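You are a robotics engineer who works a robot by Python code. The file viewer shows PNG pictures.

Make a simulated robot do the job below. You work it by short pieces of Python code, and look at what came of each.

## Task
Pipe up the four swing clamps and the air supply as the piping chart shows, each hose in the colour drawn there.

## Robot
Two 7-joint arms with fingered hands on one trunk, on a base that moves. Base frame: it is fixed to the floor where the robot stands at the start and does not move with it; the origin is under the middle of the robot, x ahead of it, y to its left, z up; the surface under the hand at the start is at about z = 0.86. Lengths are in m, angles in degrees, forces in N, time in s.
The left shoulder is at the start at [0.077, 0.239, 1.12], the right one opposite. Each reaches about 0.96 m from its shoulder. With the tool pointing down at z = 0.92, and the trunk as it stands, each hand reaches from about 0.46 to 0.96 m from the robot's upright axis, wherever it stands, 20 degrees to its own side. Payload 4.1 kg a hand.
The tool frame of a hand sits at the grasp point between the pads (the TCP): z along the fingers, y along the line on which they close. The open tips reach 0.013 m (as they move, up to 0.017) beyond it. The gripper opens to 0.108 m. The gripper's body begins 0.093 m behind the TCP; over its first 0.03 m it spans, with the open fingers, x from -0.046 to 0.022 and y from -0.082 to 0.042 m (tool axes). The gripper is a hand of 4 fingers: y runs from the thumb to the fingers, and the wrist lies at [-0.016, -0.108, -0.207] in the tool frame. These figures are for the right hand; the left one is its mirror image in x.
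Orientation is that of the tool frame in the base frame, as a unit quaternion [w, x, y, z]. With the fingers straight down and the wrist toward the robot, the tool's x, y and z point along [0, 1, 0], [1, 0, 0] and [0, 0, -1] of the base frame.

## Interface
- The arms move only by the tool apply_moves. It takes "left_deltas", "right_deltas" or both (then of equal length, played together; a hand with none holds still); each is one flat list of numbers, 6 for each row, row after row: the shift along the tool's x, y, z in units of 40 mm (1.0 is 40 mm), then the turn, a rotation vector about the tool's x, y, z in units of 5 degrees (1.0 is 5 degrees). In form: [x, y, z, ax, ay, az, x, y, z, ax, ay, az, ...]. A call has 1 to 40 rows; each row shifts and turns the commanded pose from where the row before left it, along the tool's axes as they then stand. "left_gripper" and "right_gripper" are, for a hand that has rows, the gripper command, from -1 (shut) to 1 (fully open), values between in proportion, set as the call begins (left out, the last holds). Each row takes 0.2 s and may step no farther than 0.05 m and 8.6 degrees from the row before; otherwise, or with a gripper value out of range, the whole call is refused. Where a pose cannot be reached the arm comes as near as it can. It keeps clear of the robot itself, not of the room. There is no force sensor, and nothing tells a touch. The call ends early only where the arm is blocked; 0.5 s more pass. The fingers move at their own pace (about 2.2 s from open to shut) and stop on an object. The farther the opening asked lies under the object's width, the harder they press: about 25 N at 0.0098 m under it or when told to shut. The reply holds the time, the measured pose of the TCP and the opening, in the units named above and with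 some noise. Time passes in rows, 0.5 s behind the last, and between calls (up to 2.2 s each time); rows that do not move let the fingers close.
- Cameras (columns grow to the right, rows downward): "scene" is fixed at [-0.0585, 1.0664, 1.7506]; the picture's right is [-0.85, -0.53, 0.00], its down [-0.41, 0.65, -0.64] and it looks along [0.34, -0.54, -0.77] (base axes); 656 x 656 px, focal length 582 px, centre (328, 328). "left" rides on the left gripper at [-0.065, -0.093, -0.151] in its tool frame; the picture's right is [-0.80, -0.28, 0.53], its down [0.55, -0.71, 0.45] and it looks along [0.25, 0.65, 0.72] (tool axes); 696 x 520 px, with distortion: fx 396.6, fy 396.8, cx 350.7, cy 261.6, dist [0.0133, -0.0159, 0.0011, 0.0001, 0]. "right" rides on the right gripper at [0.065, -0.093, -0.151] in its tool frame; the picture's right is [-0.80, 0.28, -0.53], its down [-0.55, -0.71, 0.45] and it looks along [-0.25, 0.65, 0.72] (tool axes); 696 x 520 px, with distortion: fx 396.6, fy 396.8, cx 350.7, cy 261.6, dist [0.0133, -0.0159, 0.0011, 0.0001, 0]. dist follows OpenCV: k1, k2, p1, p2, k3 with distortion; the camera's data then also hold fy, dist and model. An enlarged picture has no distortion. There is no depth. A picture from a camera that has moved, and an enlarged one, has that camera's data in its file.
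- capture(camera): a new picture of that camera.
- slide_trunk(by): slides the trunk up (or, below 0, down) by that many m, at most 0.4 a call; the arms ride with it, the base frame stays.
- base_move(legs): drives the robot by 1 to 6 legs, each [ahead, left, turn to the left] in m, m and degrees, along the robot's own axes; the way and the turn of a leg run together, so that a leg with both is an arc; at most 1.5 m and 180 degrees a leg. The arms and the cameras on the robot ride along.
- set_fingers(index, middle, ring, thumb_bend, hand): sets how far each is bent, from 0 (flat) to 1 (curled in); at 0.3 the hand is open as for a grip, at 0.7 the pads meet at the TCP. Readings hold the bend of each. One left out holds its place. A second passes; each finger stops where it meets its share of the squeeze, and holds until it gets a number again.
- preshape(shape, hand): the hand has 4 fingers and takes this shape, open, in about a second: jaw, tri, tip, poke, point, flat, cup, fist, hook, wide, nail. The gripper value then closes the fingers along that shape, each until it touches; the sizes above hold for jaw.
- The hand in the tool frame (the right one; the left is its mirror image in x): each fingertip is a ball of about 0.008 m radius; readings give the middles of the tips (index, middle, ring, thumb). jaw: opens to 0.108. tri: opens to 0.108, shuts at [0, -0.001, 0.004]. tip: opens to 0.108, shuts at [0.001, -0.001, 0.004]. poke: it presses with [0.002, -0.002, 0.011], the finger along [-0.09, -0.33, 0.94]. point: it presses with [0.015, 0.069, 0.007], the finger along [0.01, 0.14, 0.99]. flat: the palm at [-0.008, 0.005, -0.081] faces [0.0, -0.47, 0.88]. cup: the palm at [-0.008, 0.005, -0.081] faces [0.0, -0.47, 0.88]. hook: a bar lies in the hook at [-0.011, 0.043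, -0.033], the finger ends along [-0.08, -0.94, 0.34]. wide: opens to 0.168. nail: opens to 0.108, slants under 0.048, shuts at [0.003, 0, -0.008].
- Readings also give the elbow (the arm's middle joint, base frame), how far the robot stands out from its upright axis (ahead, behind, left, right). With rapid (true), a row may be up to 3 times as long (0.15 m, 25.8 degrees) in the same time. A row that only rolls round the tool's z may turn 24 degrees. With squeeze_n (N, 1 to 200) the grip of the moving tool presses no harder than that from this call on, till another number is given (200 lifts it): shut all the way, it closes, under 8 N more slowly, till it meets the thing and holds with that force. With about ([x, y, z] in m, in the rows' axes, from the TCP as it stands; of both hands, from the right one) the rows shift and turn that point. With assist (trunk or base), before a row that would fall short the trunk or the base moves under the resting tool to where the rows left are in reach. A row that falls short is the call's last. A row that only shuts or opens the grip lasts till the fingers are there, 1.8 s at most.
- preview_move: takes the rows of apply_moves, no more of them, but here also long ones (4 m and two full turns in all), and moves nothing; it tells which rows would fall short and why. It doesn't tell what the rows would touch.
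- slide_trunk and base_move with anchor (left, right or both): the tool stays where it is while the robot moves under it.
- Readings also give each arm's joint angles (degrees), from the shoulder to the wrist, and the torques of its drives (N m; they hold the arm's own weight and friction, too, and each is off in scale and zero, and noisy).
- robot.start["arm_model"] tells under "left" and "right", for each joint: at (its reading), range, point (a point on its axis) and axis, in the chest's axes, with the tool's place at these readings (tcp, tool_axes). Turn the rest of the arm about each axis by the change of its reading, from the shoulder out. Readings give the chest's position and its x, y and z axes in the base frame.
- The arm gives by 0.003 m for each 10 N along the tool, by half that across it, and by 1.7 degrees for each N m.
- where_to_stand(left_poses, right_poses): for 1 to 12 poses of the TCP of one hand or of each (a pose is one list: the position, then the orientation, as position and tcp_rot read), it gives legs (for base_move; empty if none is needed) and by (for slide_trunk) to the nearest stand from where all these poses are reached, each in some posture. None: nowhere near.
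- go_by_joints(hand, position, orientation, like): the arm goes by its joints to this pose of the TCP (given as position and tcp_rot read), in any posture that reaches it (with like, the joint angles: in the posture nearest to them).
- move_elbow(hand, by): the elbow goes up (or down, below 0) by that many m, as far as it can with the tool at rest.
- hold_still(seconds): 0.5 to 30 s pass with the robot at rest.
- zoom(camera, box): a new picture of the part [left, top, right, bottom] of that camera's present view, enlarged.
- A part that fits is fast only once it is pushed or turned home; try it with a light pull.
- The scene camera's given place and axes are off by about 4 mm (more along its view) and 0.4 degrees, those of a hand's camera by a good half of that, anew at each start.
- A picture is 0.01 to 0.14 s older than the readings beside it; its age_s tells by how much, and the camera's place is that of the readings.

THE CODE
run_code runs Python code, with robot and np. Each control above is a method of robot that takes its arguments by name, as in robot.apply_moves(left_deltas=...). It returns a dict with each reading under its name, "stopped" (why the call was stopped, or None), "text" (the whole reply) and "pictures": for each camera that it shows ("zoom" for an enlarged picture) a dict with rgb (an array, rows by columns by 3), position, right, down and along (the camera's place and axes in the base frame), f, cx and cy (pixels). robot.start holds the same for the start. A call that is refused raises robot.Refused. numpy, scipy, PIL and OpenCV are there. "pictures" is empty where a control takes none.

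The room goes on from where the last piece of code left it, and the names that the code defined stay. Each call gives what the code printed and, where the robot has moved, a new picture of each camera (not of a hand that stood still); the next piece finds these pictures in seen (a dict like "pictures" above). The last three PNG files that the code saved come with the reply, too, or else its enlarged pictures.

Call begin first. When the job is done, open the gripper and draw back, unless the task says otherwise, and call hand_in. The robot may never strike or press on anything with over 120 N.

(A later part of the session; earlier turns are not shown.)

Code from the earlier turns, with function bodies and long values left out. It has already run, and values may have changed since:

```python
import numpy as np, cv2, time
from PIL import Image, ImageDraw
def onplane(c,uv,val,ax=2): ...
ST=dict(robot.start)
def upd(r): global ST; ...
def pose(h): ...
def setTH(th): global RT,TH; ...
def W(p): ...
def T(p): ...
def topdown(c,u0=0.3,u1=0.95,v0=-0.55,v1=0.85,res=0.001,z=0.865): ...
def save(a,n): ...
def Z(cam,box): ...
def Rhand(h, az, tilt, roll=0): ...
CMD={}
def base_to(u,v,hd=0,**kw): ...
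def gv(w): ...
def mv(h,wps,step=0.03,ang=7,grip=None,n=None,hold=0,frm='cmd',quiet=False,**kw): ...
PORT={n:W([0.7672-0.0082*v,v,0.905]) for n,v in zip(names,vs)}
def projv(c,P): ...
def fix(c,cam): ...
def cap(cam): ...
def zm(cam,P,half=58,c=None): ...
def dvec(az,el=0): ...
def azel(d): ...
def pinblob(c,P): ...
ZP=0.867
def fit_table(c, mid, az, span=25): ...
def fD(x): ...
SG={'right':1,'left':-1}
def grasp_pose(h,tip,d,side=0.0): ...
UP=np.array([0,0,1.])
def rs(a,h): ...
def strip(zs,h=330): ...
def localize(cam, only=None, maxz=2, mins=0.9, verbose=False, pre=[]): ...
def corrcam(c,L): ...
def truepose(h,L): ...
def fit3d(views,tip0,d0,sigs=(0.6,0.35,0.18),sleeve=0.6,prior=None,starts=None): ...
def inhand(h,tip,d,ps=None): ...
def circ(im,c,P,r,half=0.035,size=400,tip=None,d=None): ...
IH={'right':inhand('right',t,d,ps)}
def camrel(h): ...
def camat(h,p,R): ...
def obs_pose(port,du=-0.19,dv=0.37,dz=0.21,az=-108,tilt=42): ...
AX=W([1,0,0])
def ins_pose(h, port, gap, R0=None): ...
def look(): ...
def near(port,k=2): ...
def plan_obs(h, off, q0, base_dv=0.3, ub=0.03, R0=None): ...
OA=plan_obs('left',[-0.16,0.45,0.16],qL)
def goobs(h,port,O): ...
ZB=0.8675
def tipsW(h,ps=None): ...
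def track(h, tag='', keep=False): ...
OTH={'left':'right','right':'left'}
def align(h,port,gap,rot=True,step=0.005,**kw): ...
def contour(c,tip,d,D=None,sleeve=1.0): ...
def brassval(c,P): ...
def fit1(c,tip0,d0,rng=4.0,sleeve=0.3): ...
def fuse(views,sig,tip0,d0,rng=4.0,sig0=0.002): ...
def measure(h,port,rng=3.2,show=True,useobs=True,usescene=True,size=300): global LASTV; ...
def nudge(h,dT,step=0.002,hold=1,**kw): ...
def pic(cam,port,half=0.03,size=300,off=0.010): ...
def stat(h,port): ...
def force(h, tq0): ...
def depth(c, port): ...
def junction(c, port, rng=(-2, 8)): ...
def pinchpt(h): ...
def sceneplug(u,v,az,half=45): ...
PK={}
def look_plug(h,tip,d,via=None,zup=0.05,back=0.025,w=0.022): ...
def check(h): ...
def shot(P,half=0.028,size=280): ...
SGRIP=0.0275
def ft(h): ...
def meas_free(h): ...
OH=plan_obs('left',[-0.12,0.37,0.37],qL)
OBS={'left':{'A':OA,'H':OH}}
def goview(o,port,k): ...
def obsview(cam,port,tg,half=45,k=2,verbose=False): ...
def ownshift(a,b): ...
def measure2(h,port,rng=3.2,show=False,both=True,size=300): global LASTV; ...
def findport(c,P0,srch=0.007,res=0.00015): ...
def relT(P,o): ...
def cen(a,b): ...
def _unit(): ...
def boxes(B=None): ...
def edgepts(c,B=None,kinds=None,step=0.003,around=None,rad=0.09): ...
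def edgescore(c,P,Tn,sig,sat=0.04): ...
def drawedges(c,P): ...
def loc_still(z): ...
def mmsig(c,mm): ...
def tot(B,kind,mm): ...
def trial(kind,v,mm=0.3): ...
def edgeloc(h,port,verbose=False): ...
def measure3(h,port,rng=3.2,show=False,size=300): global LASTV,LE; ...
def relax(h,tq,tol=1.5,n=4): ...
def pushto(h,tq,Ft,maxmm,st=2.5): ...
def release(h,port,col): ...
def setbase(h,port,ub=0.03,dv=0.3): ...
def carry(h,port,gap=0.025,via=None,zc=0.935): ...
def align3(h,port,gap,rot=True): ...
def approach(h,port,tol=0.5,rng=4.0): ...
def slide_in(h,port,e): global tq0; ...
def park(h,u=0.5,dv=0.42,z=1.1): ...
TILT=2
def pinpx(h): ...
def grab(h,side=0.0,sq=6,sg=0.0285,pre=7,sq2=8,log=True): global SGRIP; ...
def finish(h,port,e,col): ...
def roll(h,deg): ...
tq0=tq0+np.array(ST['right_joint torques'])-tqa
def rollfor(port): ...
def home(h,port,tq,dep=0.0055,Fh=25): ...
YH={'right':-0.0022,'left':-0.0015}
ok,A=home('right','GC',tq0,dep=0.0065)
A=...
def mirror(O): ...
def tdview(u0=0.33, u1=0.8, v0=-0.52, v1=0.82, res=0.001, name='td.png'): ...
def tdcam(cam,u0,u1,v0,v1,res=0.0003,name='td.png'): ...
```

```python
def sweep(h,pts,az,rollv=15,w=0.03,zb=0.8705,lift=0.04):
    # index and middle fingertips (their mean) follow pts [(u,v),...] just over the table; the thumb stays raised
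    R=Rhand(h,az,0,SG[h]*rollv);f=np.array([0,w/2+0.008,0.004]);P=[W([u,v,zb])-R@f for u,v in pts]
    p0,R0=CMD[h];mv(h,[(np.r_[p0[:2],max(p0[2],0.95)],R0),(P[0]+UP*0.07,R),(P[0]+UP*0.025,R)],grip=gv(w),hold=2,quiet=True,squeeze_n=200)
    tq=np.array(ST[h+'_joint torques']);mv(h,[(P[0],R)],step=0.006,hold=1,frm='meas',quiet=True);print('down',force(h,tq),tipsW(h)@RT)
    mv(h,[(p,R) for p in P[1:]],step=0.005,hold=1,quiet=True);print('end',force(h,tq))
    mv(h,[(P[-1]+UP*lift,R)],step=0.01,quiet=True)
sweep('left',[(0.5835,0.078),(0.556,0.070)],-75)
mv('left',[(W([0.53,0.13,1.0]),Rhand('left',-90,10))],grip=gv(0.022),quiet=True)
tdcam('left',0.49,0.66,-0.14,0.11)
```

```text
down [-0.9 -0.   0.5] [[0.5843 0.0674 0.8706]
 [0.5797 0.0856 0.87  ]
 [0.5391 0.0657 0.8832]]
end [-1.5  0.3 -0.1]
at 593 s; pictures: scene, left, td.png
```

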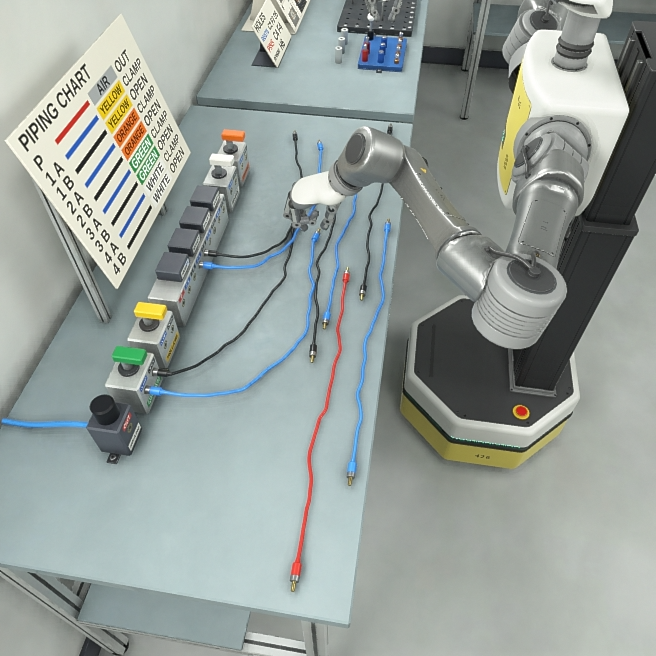

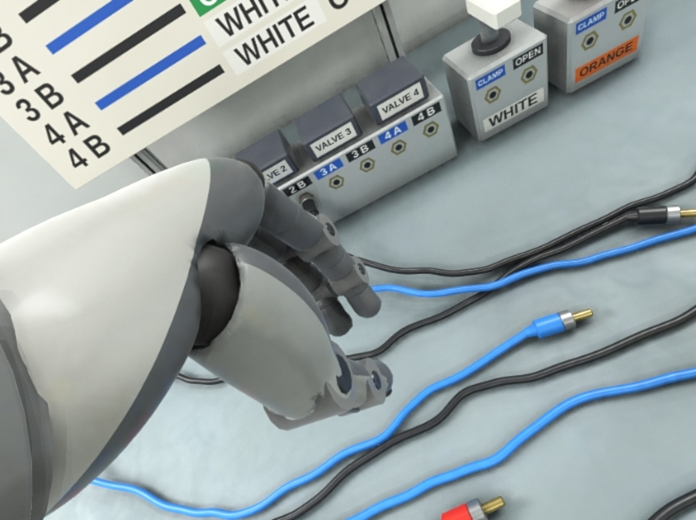

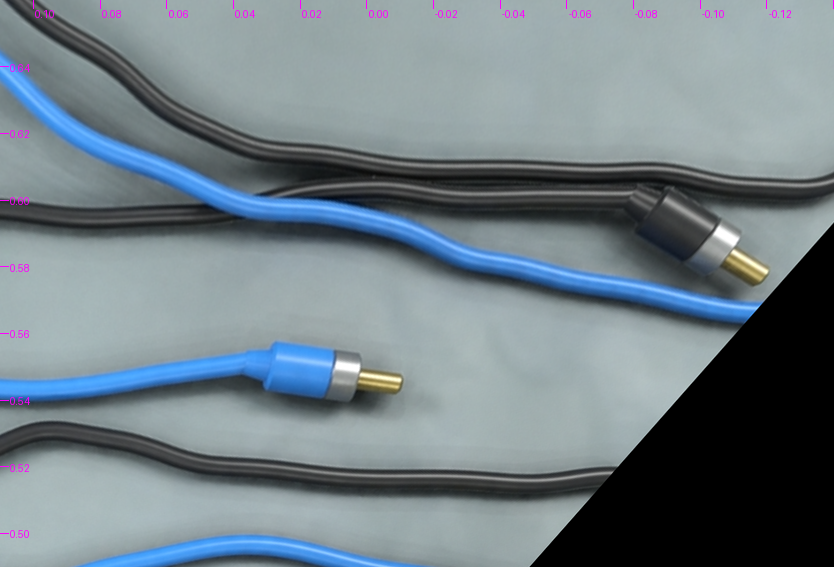

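```python
h='left'
A=[look_plug('left',W([0.545,-0.011,ZP]),dvec(-98))]
A.append(grab('left',side=0.001))
save(np.hstack(A),'a.png')
```

```text
own: tip [ 0.5435 -0.0089  0.867 ] az -98.2 0.65 q [ 37.  58. -32. 142.  46. -95.  64.]
press [-3.2 -0.7 -6.5] steps 3 tips z [0.8681 0.8678 0.8691] [397.4 324.4]
   closed w 0.0079 [ -9.8   9.3   4.5   9.8   7.9   4.    0.6 -17.1   3.6] [402.3 327.4]
   5 w 0.0072 [ -9.6   9.6   3.9  10.1   8.8   4.1   0.1 -16.3   3.4] [402.1 326.4]
   12 w 0.0078 [ -9.6   9.6   3.9   9.    9.    4.    0.1 -16.3   3.4] [402.2 326.5]
   sq2 w 0.0078 [ -9.6   9.6   3.9  10.8   8.6   4.1   0.1 -16.3   3.4] [402.4 326.3]
   40 w 0.0067 [ -9.6   9.6   3.9  10.8   8.6   4.1  -0.3 -16.7   3.5] [402.4 326.1]
held? score 0.57 tip [-29.9  -0.6   6.3] dir [-0.999  0.033 -0.006] w 0.0067 [  9.6   8.6 -16.7]
at 607 s; pictures: scene, left, a.png
```

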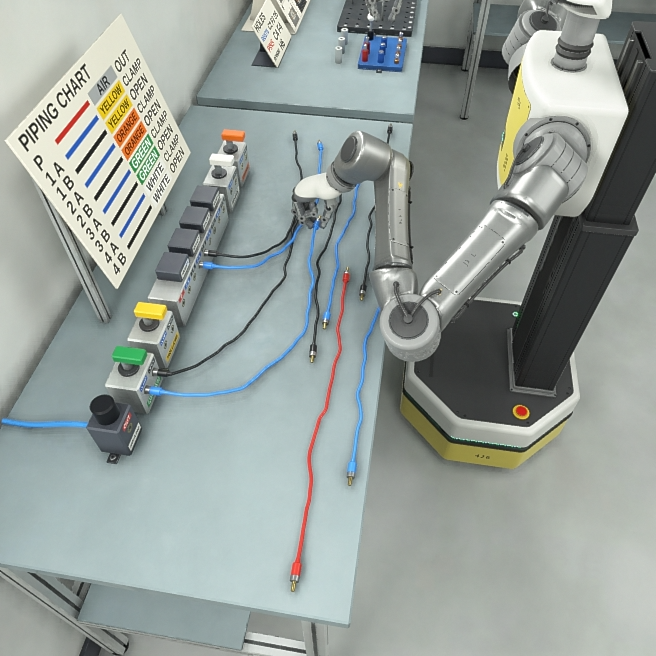

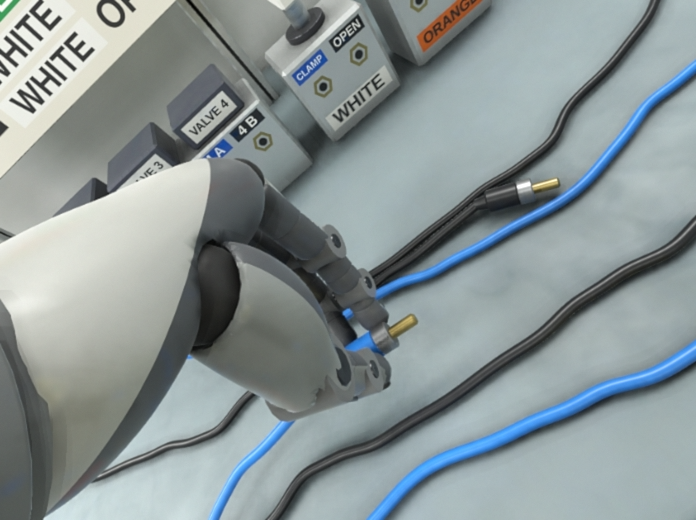

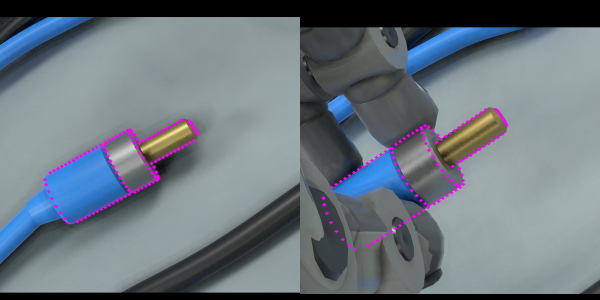

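```python
def elb(h): return T(ST[h+'_elbow'])
def raise_elbow(h,z=1.15):
    if elb(h)[2]<z-0.03:
        upd(robot.move_elbow(hand=h,by=float(min(0.3,z-elb(h)[2]))));print(h,'elbow',elb(h),ST[h+'_joint angles'])
print(elb('left'),elb('right'))
raise_elbow('left',1.2)
A=[carry('left','3A',via=[(W([0.62,0.07,0.945]),Rhand('left',-40,TILT))],zc=0.94)]
goview('right','3A','A');print(elb('right'),ST['right_joint angles'])
if ST['left_grip_width']>0.003:
    e=approach('left','3A');A.append(LASTV)
save(np.hstack(A),'a.png')
```

```text
[0.3179 0.3381 0.9644] [ 0.0447 -0.7785  1.2386]
left elbow [0.32   0.3783 1.0928] [56.0, 71.7, -61.0, 144.2, 44.8, -78.2, 80.0]
left at [0.705  0.1165 0.918 ] err mm [-1.4 -1.5  1.8] deg [ 0.2 -0.1 -0.4] w 0.0069 q [  86.   53.  -86.   98.   76. -109.  148.]
held? score 0.59 tip [-26.8  -2.4   6.5] dir [-0.999  0.034 -0.006] w 0.0069 [  9.9   8.6 -16.7]
[ 0.3747 -0.6646  1.0098] [53.0, 53.4, -63.6, 96.2, -48.0, 11.8, -151.2]
tip-port [-28.5   -2.84   0.53] az,el [-1.  -0.3] [('l', 0.59, -0.0, -0.0), ('r', 0.43, 0.0, 0.0)] n 4 edge 0.6 [ 1.6 -2.2 -1. ] inhand [-27.5  -2.1   7.1] w 0.0074
tip-port [-6.04 -0.18 -0.88] az,el [-0.2  0.2] [('l', 0.59, -0.0, -0.2), ('r', 0.48, 0.0, 0.1)] n 3 edge 0.66 [ 0.9 -1.8  0.1] inhand [-26.6  -1.5   6.9] w 0.0078
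tip-port [-4.87 -0.38  0.2 ] az,el [-0.5  0.6] [('l', 0.56, -0.0, -0.2), ('r', 0.47, 0.0, 0.2)] n 3 edge 0.65 [ 1.3 -0.9  1.6] inhand [-27.5  -2.6   7.9] w 0.0083
at 623 s; pictures: scene, right, left, a.png
```

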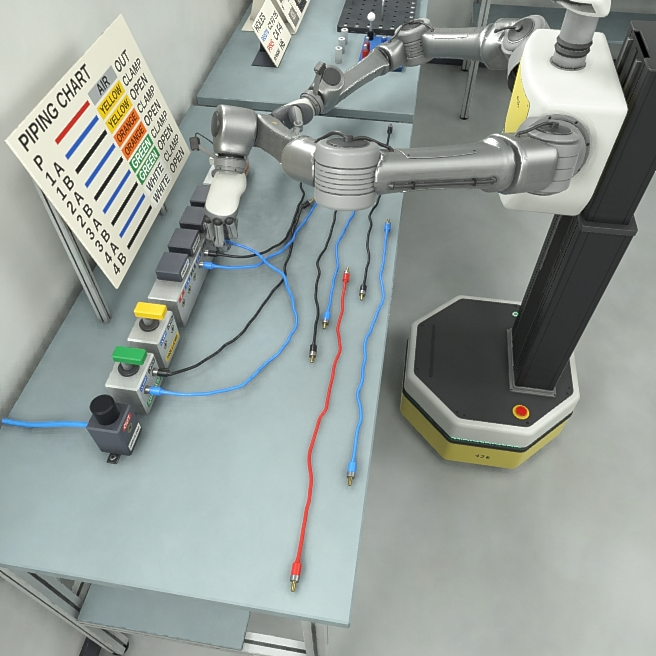

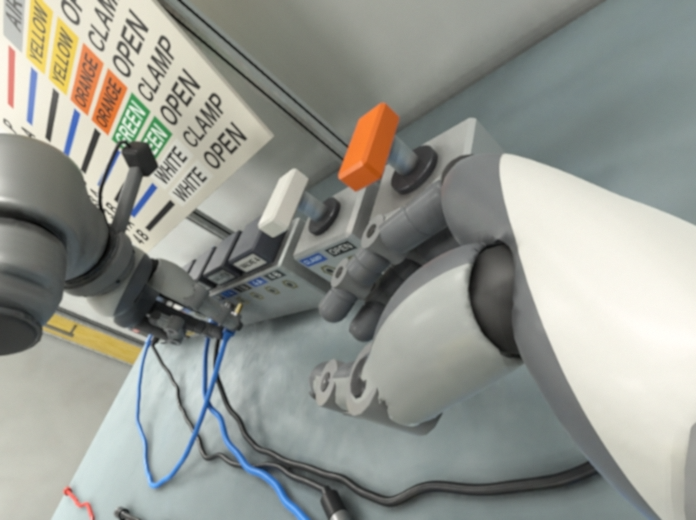

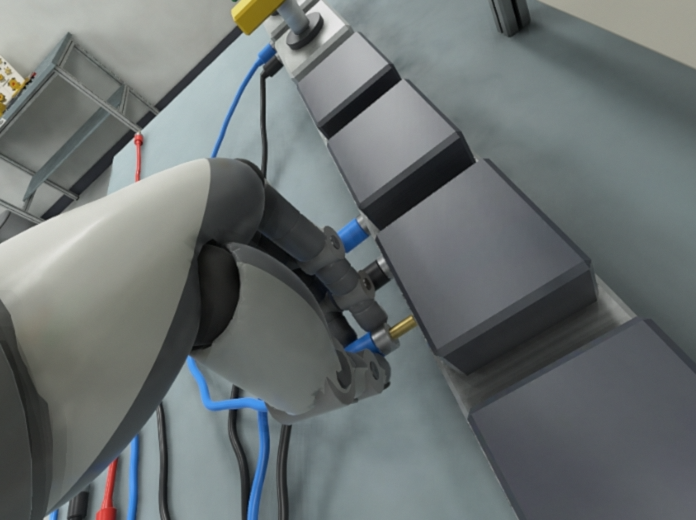

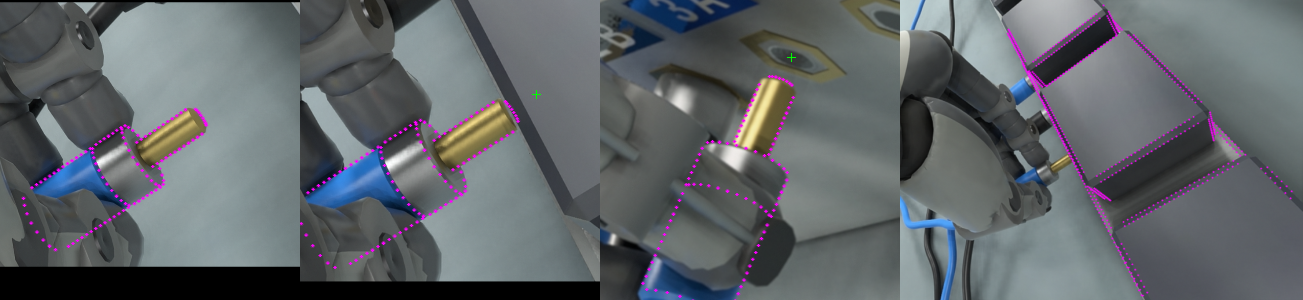

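```python
print(ST['left_joint angles'])
def slide_in(h,port,e):
    global tq0
    nudge(h,[-0.002-e[0],-e[1],-e[2]],step=0.0015);tq0=np.array(ST[h+'_joint torques']);dep=-2;log=[];ok=True
    for st in(1.5,1,1,1,1.5,1.5,1.5,1.5,1.2,1.2):
        nudge(h,[st*1e-3,0,0],step=0.0007,hold=0);dep+=st;F=force(h,tq0);log.append((round(dep,1),float(F[0])))
        if ST[h+'_grip_width']<0.003: print('LOST');ok=False;break
        if (dep<2 and F[0]>3) or (dep<3 and F[0]>4.2) or (dep<6 and F[0]>7): print('BLOCKED');ok=False;break
        if F[0]>7.5: break
    print(log,F);return ok,[pic(OTH[h],port,half=0.026)]
def finish(h,port,e,col):
    ok,A=slide_in(h,port,e)
    if ok: ok,B=home(h,port,tq0,dep=0.0056);A+=B
    if ok: A+=release(h,port,col)
    save(np.hstack(A),'a.png');return ok
finish('left','3A',e,'blue')
```

```text
[91.2, 50.8, -93.8, 91.8, 79.4, -103.3, 146.1]
[(-0.5, -0.2), (0.5, 0.1), (1.5, 0.1), (2.5, 0.6), (4.0, 2.4), (5.5, 3.2), (7.0, 3.3), (8.5, 3.8), (9.7, 4.2), (10.9, 5.9)] [ 5.9 -0.9  1.2]
relax [ 1.9 -0.7  0.1]
standoff before (6.2, 1.27)
closed [2.7 0.7 4.2] 0.0055 [ -9.5   8.8   3.5  11.2   3.2   4.4   0.5 -15.2   2.2]
push [(2.5, 10.5), (5.0, 11.9), (7.5, 16.4), (10.0, 13.9), (12.5, 18.8), (14.9, 23.1), (15.6, 23.4), (16.2, 26.1)]
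pull [(4.0, 18.3), (8.0, 7.8), (12.0, -2.7), (12.7, -5.9)]
push [(4.0, 4.1), (8.0, 16.2), (10.2, 21.4)]
relax [ 0.4 -2.2  1.4] standoff pushed/pulled (0.05, 0.82) (0.3, 0.85)
standoff (1.0, 1.04) 3 (0.65, 0.76)
at 667 s; pictures: scene, left, a.png
```

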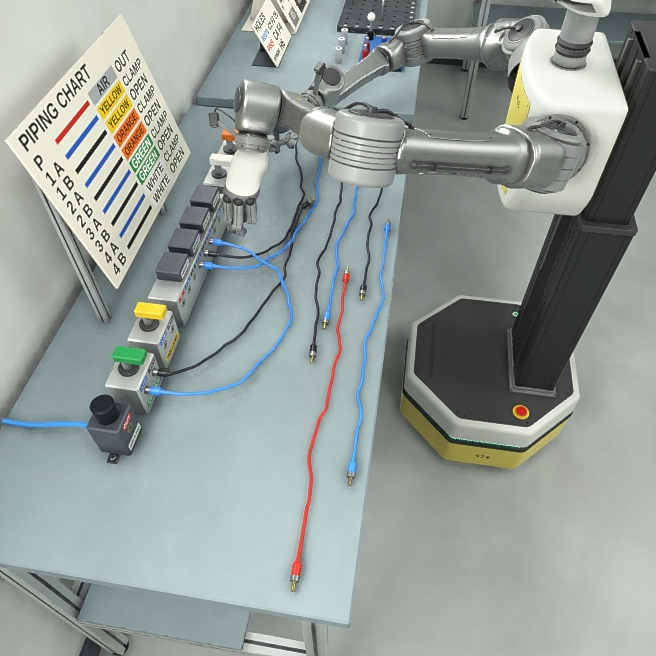

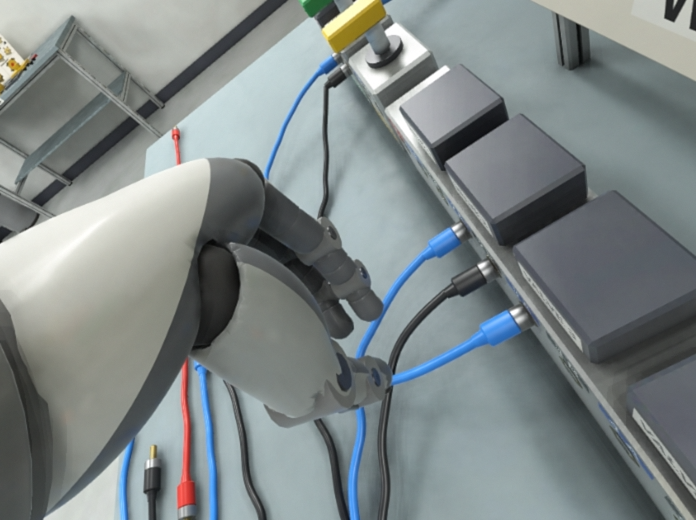

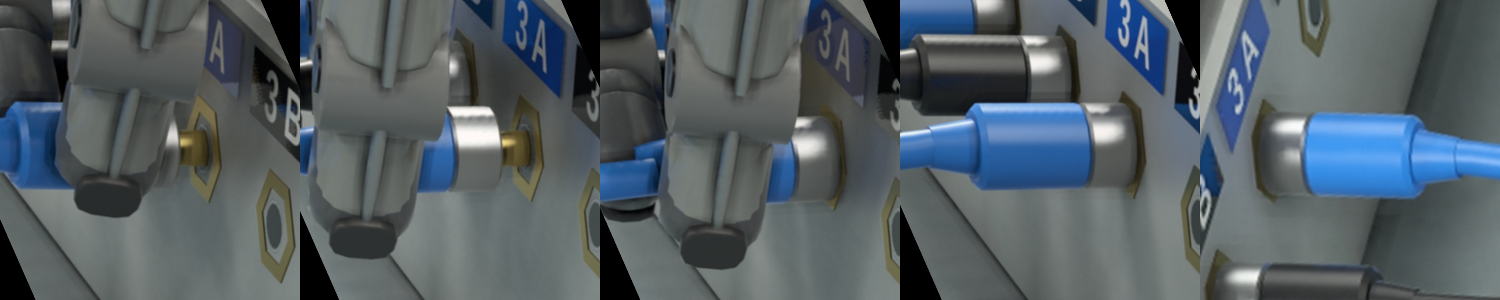

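```python
park('right',u=0.45)
mv('left',[(W([0.62,0.08,1.0]),Rhand('left',-40,5)),(W([0.55,0.0,1.0]),Rhand('left',-90,10))],quiet=True)
tdcam('left',0.49,0.68,-0.26,-0.02)
```

```text
at 674 s; pictures: scene, right, left, td.png
```

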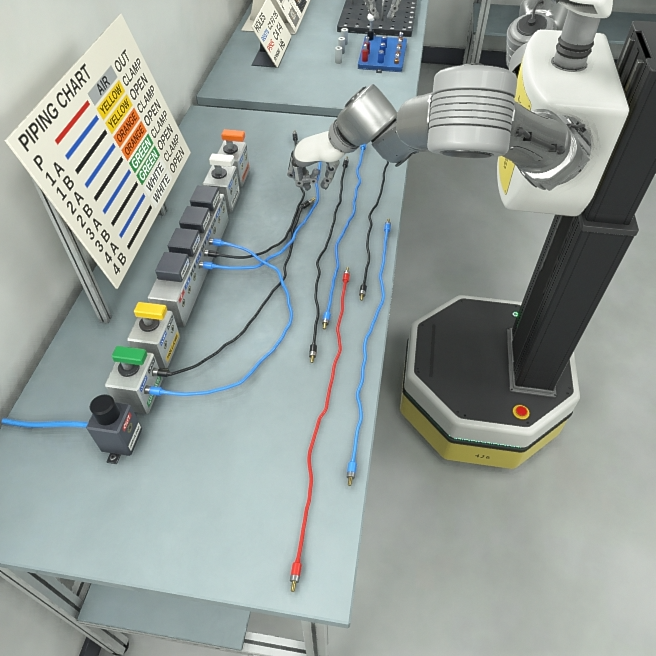

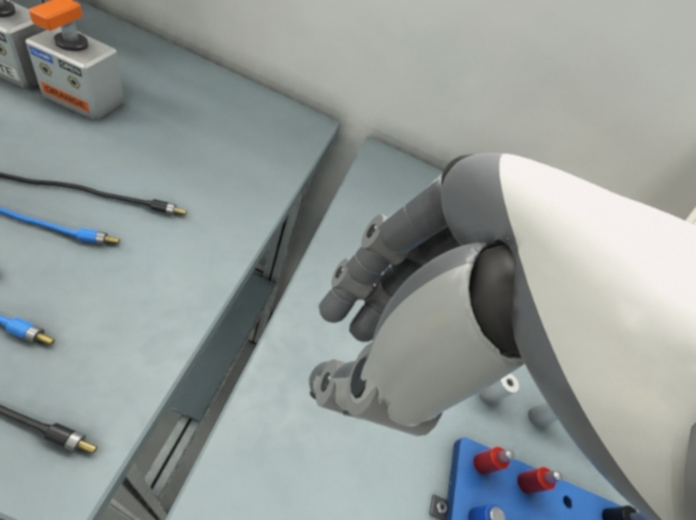

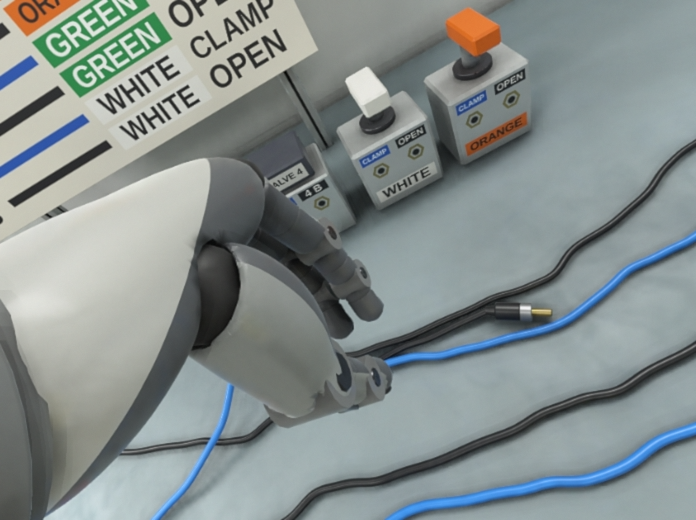

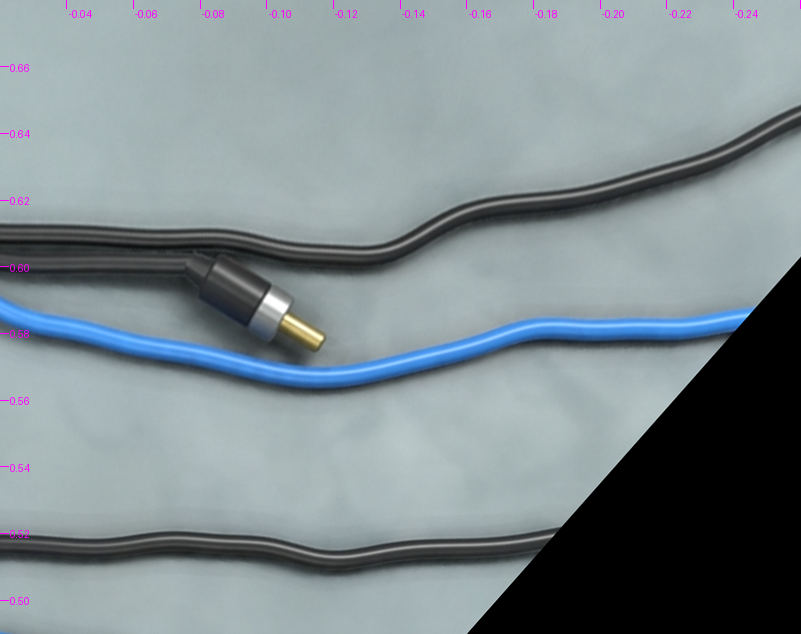

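```python
def spread(h,pts,az,w=0.06,zb=0.8712,w0=0.001):
    R=Rhand(h,az,0);f=np.array([0,0,0.004]);P=[W([u,v,zb])-R@f for u,v in pts]
    p0,R0=CMD[h];mv(h,[(np.r_[p0[:2],max(p0[2],0.95)],R0),(P[0]+UP*0.07,R),(P[0]+UP*0.025,R)],grip=gv(w0),hold=3,quiet=True,squeeze_n=200)
    tq=np.array(ST[h+'_joint torques']);mv(h,[(P[0],R)],step=0.005,hold=1,frm='meas',quiet=True);F=force(h,tq);print('down',F,tipsW(h)@RT)
    if -F[2]<5:
        mv(h,[(None,None)],grip=gv(w),hold=6,quiet=True);print('open',force(h,tq))
        if len(P)>1: mv(h,[(p,R) for p in P[1:]],step=0.006,hold=1,quiet=True);print('end',force(h,tq))
        mv(h,[(None,None)],grip=gv(w-0.008),hold=1,quiet=True)
    p,R=CMD[h];mv(h,[(p+UP*0.04,R)],step=0.01,quiet=True)
spread('left',[(0.599,-0.170),(0.598,-0.105)],-86,w=0.062)
mv('left',[(W([0.55,0.0,1.0]),Rhand('left',-90,10))],grip=gv(0.022),quiet=True)
tdcam('left',0.49,0.68,-0.26,-0.02)
```

```text
down [-0.2 -0.   0.1] [[ 0.6041 -0.1844  0.8717]
 [ 0.5885 -0.1601  0.8784]
 [ 0.6093 -0.1751  0.8785]]
open [ 0.4 -0.2 -0.7]
end [-1.6  2.3 -2.6]
at 690 s; pictures: scene, left, td.png
```

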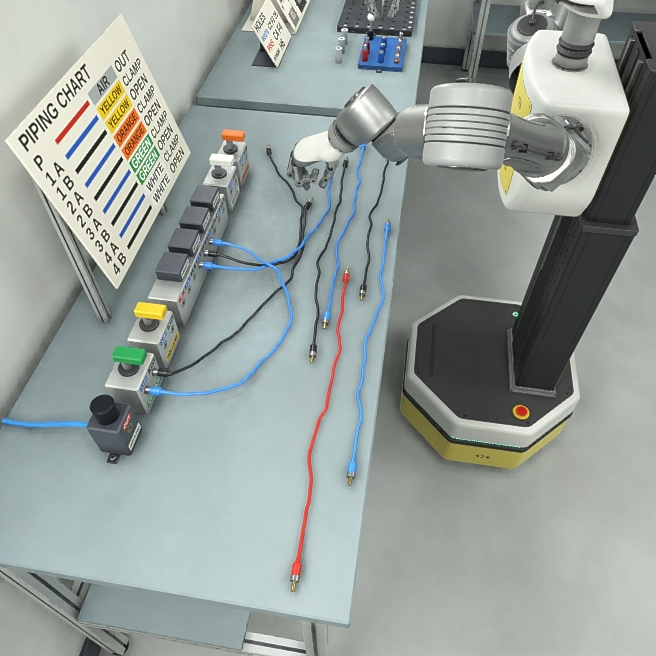

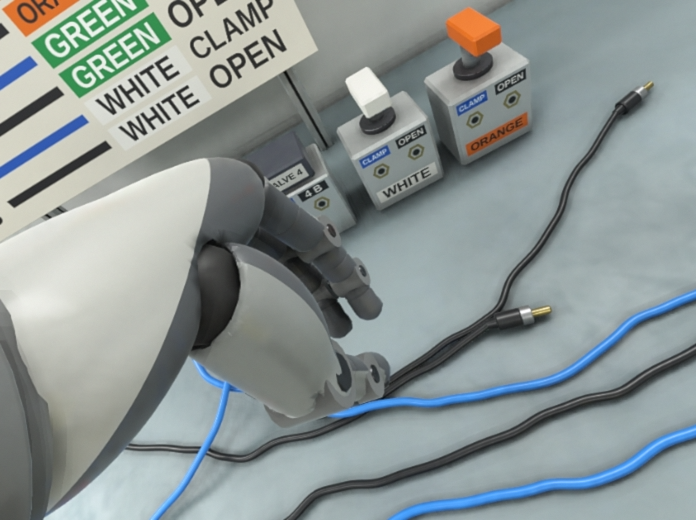

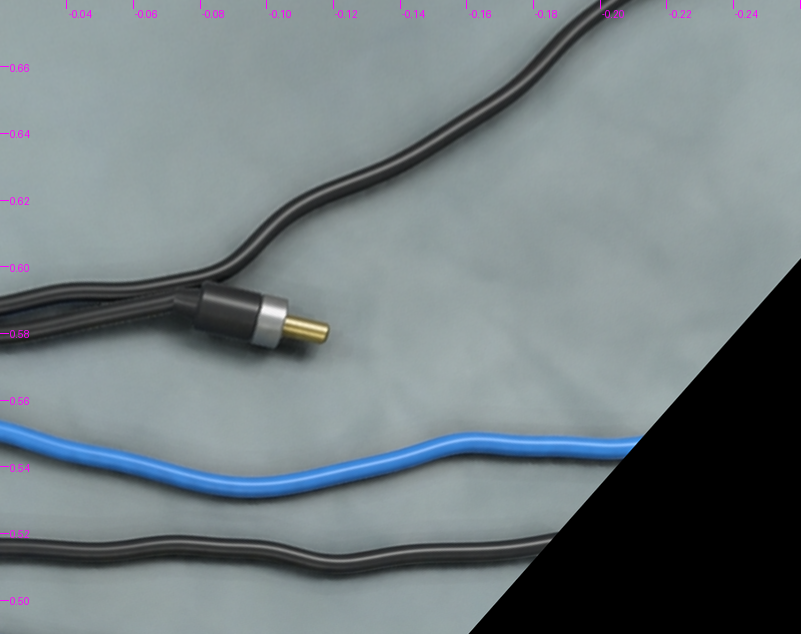

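```python
def grab(h,side=0.0,sq=6,sg=0.0285,pre=7,sq2=8,log=False,slide=0.0):
    global SGRIP
    t,d=PK[h];SGRIP=sg;p,R=grasp_pose(h,t,d,side);ps=p+d*slide
    if not mv(h,[(ps+UP*0.022,R),(ps+UP*0.007,R)],step=0.01,frm='meas',hold=1,quiet=True): return None
    tq=np.array(ST[h+'_joint torques']);nudge(h,[0,0,-0.007],step=0.003)
    for i in range(5):
        F=force(h,tq)
        if -F[2]>pre-1: break
        nudge(h,[0,0,-0.001])
    print('press',F,'steps',i,'tips z',tipsW(h)[:,2],pinpx(h))
    if slide:
        nudge(h,[0,0,0.003]);nudge(h,T(-d*slide),step=0.004,hold=2);print('slid',force(h,tq),np.round(T(pose(h)[0]-p)*1000,1),pinpx(h))
        z=zm(h,t-d*0.012,75);t2,d2,s=fit_table(z,t-d*0.007,azel(d)[0],span=12);e=T((t2-d2*sg)-(t-d*sg)+p-pose(h)[0]);print('refit',np.round(e*1000,1),round(azel(d2)[0],1),round(s,2))
        if s>0.4 and np.hypot(e[0],e[1])<0.006: nudge(h,[e[0],e[1],0])
        nudge(h,[0,0,-0.003]);print('press',force(h,tq),tipsW(h)[:,2])
    def lg(tag):
        if log or tag in('closed','40'): print('  ',tag,'w',ST[h+'_grip_width'],ft(h),pinpx(h))
        return ST[h+'_grip_width']>0.003
    upd(robot.apply_moves(**{h+'_deltas':[0]*6*5,h+'_gripper':-1,'squeeze_n':sq}));lg('closed')
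    nudge(h,[0,0,0.005],step=0.001,hold=0);ok=lg('5')
    if ok: nudge(h,[0,0,0.007],step=0.002,hold=0);ok=lg('12')
    if ok and sq2!=sq: nudge(h,[0,0,0.001],step=0.0005,hold=1,squeeze_n=sq2);ok=lg('sq2')
    nudge(h,[0,0,0.028],step=0.005);lg('40')
    st=np.sin(np.radians(TILT))
    IH[h]=(np.array([SG[h]*sg,-0.002,0.0062+sg*st]),np.array([SG[h]*0.998,-0.01,st]))
    return check(h)
A=[look_plug('left',W([0.580,-0.118,ZP]),dvec(-101))]
A.append(grab('left',slide=0.038))
save(np.hstack(A),'a.png')
```

```text
own: tip [ 0.5801 -0.1179  0.867 ] az -102.7 0.58 q [ 113.   60. -126.  134.   40.  -47.  111.]
press [-0.5 -0.3 -8.8] steps 2 tips z [0.8708 0.8704 0.8718] None
slid [-0.2  1.9 -4.2] [1.4 0.7 2.6] [401.2 324.6]
refit [-3.3 -0.6 -2.6] -93.1 0.54
press [-0.7  0.3 -8. ] [0.8701 0.8693 0.8706]
   closed w 0.0123 [-10.4  13.2   4.1   9.4   7.1   3.8   0.4 -16.7   3.5] [398. 319.]
   40 w 0.0096 [-8.1  7.3  1.7 10.1  3.4  1.1 -1.7 -7.   1.2] None
held? score 0.23 tip [-30.6   3.1   4.8] dir [-0.797  0.507 -0.324] w 0.0096 [ 7.3  3.4 -7. ]
at 710 s; pictures: scene, left, a.png
```

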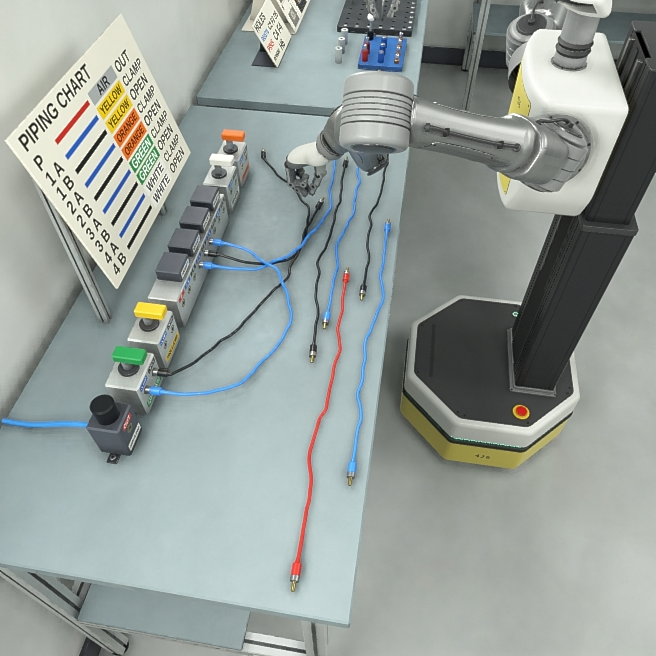

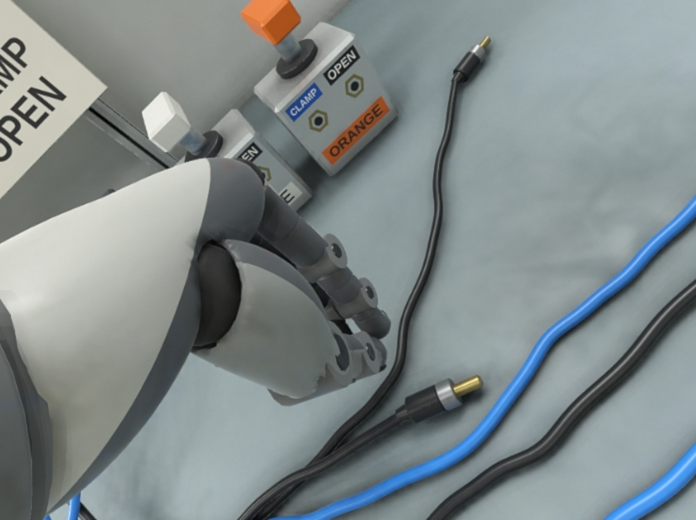

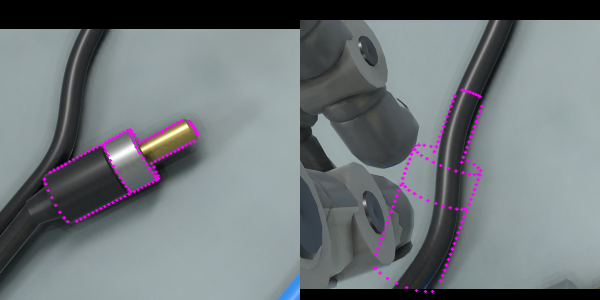

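```python
mv('left',[(W([0.54,-0.02,0.98]),Rhand('left',-90,10))],grip=gv(0.022),quiet=True,squeeze_n=200)
tdcam('left',0.48,0.66,-0.22,-0.01)
```

```text
at 714 s; pictures: scene, left, td.png
```

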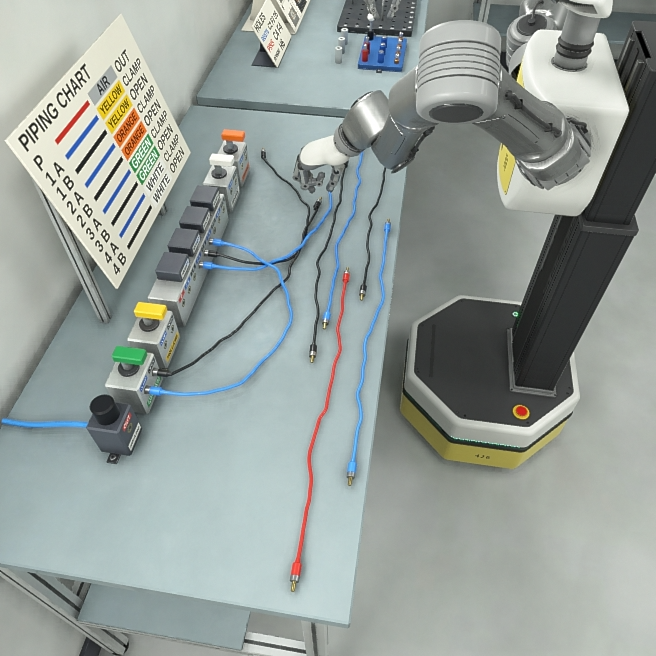

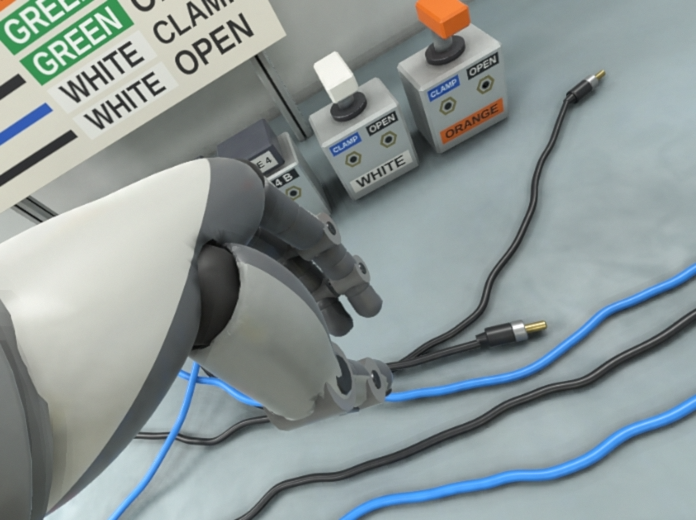

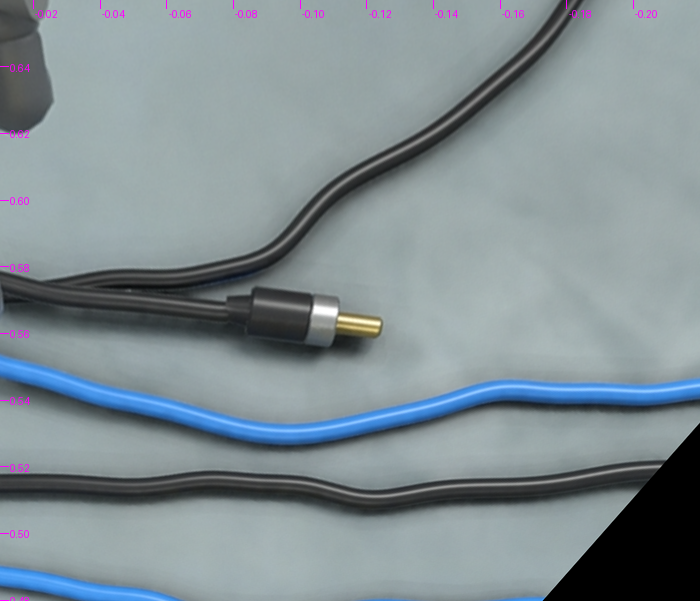

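```python
def held(h):
    f=np.array(ST[h+'_fingertips']);return (f[0,1]+f[1,1])/2-f[3,1]>0.019
c=cap('left');tp=onplane(c,(604,72),ZP);nk=onplane(c,(570,97),ZP);d=(tp-nk)/np.linalg.norm(tp-nk);print(T(tp),azel(d))
base_to(0.02,-0.30)
A=[look_plug('left',tp,d)]
A.append(grab('left'));print(held('left'))
save(np.hstack(A),'a.png')
```

```text
[ 0.7441 -0.3042  0.867 ] (np.float64(-78.65401419947266), np.float64(0.0))
base (array([ 0.018 , -0.2929]), np.float64(-0.5000000000000036))
own: tip [ 0.7463 -0.3041  0.867 ] az -75.4 0.58 q [ 114.   37. -122.  104.   66.  -50.  115.]
press [ 1.1 -0.7 -6.6] steps 2 tips z [0.8695 0.8681 0.8694] [400.8 325.3]
   closed w 0.0081 [ -8.8  10.7   3.9   9.5  10.4   3.7  -0.9 -14.4   4.6] [400.7 326.1]
   40 w 0.006 [ -8.8  10.    3.9   9.    9.7   4.3   0.2 -15.    4.4] [402. 327.]
held? score 0.53 tip [-26.3  -1.7   6.5] dir [-0.998 -0.006  0.033] w 0.006 [ 10.    9.7 -15. ]
True
at 732 s; pictures: scene, right, left, a.png
```

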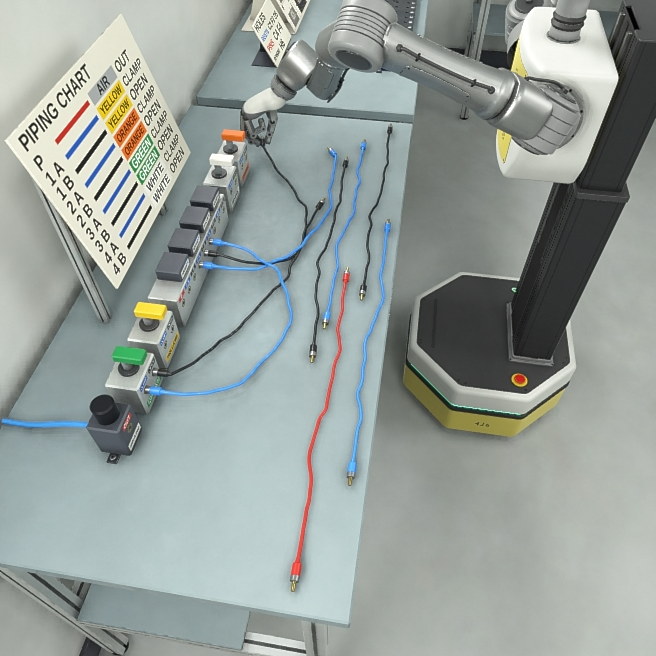

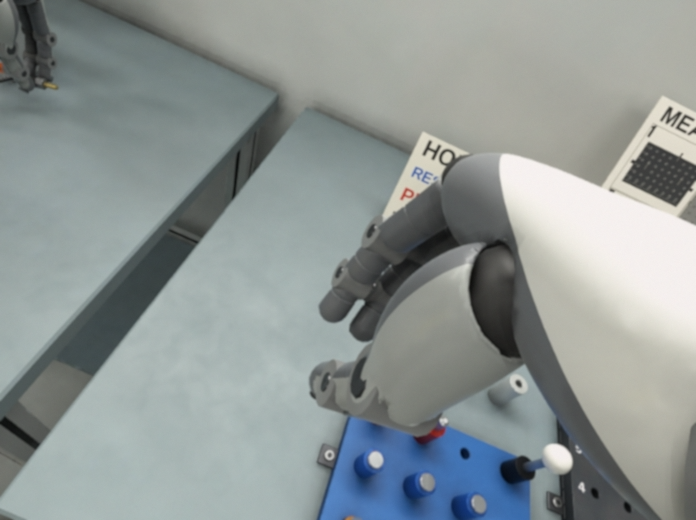

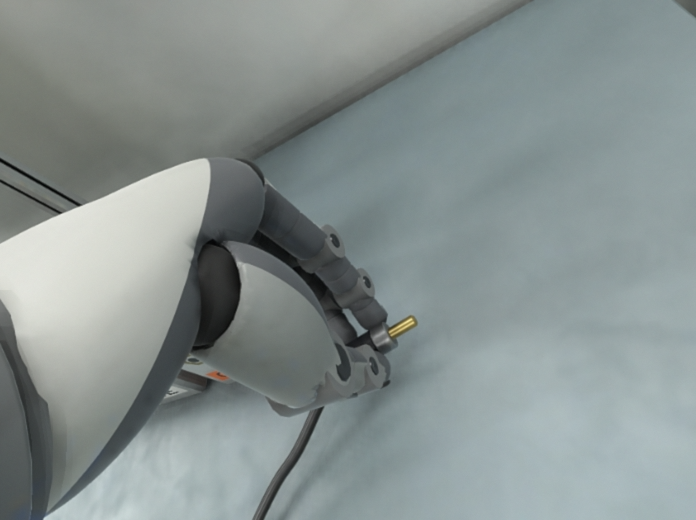

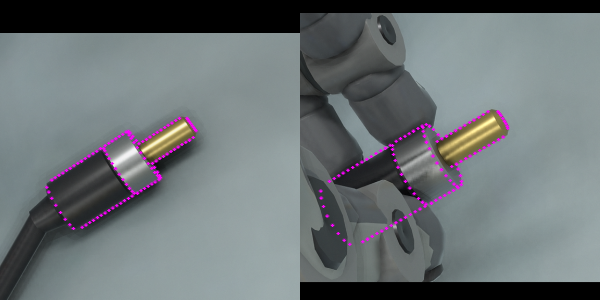

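```python
def putdown(h,u,v,az,zt=0.895):
    R=Rhand(h,az,TILT);P=W([u,v,ZB+0.0035])-R@pinchpt(h)
    mv(h,[(np.r_[P[:2],zt],R)],step=0.008,ang=4,quiet=True);mv(h,[(P,R)],step=0.005,hold=1,quiet=True)
    mv(h,[(None,None)],grip=gv(0.024),hold=3,quiet=True,squeeze_n=200);mv(h,[(P+UP*0.05,R)],step=0.01,quiet=True)
putdown('left',0.715,-0.385,-80)
mv('left',[(W([0.66,-0.25,0.98]),Rhand('left',-85,5)),(W([0.56,-0.02,0.98]),Rhand('left',-90,10))],grip=gv(0.022),quiet=True)
tdcam('left',0.49,0.68,-0.22,-0.01)
```

```text
at 745 s; pictures: scene, left, td.png
```

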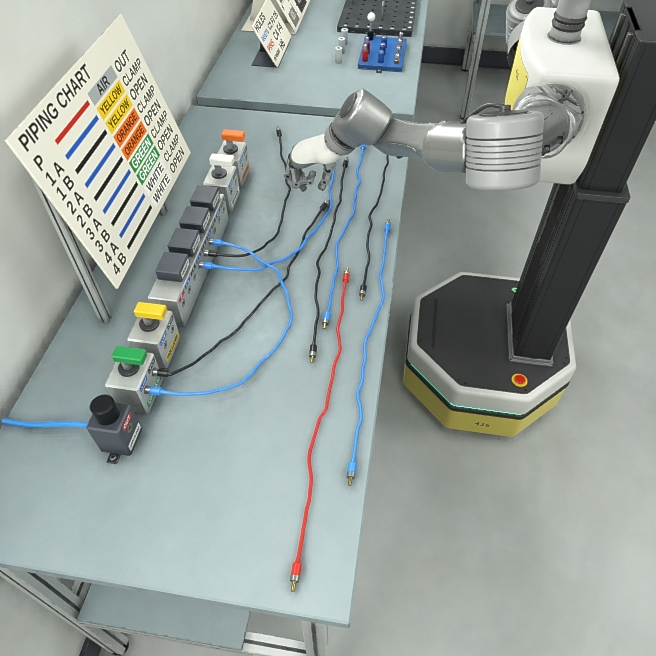

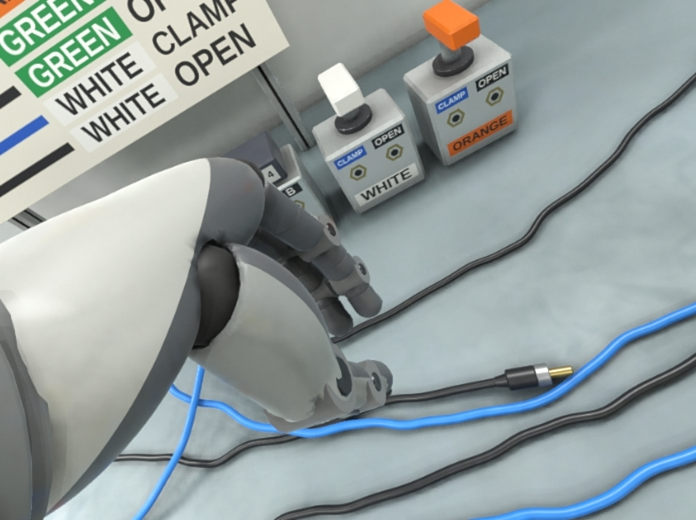

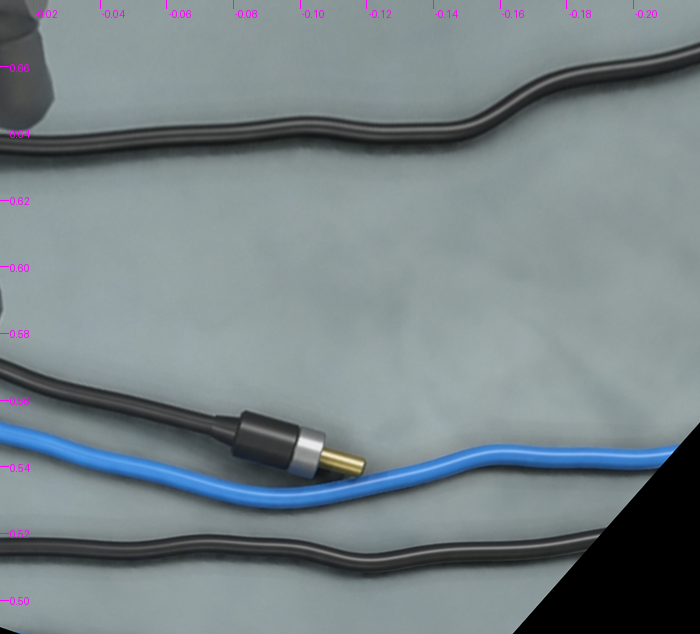

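```python
def thumbpush(h,pts,az,w=0.028):
    R=Rhand(h,az,0);f=np.array([0,-w/2-0.008,0.003]);P=[W(q)-R@f for q in pts]
    p0,R0=CMD[h];mv(h,[(np.r_[p0[:2],max(p0[2],0.95)],R0),(P[0]+UP*0.06,R),(P[0]+UP*0.02,R)],grip=gv(w),hold=2,quiet=True,squeeze_n=200)
    tq=np.array(ST[h+'_joint torques']);mv(h,[(P[0],R)],step=0.005,hold=1,frm='meas',quiet=True);print('down',force(h,tq),T(tipsW(h)[2]))
    for p in P[1:]: mv(h,[(p,R)],step=0.004,quiet=True);print(force(h,tq),end=' ')
    d=P[-1]-P[-2];d[2]=0;d/=np.linalg.norm(d);mv(h,[(P[-1]-d*0.003,R),(P[-1]-d*0.003+UP*0.04,R)],step=0.008,quiet=True)
thumbpush('left',[(0.529,-0.088,0.8775),(0.541,-0.089,0.876),(0.547,-0.090,0.872),(0.570,-0.092,0.8715)],-98)
mv('left',[(W([0.56,-0.02,0.98]),Rhand('left',-90,10))],grip=gv(0.022),quiet=True)
tdcam('left',0.49,0.68,-0.22,-0.01)
```

```text
down [-2.3  0.8  2.6] [ 0.5288 -0.0878  0.8797]
[-0.2  0.5  0.9] [-0.5  0.6  1.7] [1.1 0.3 0.8]
at 756 s; pictures: scene, td.png
```

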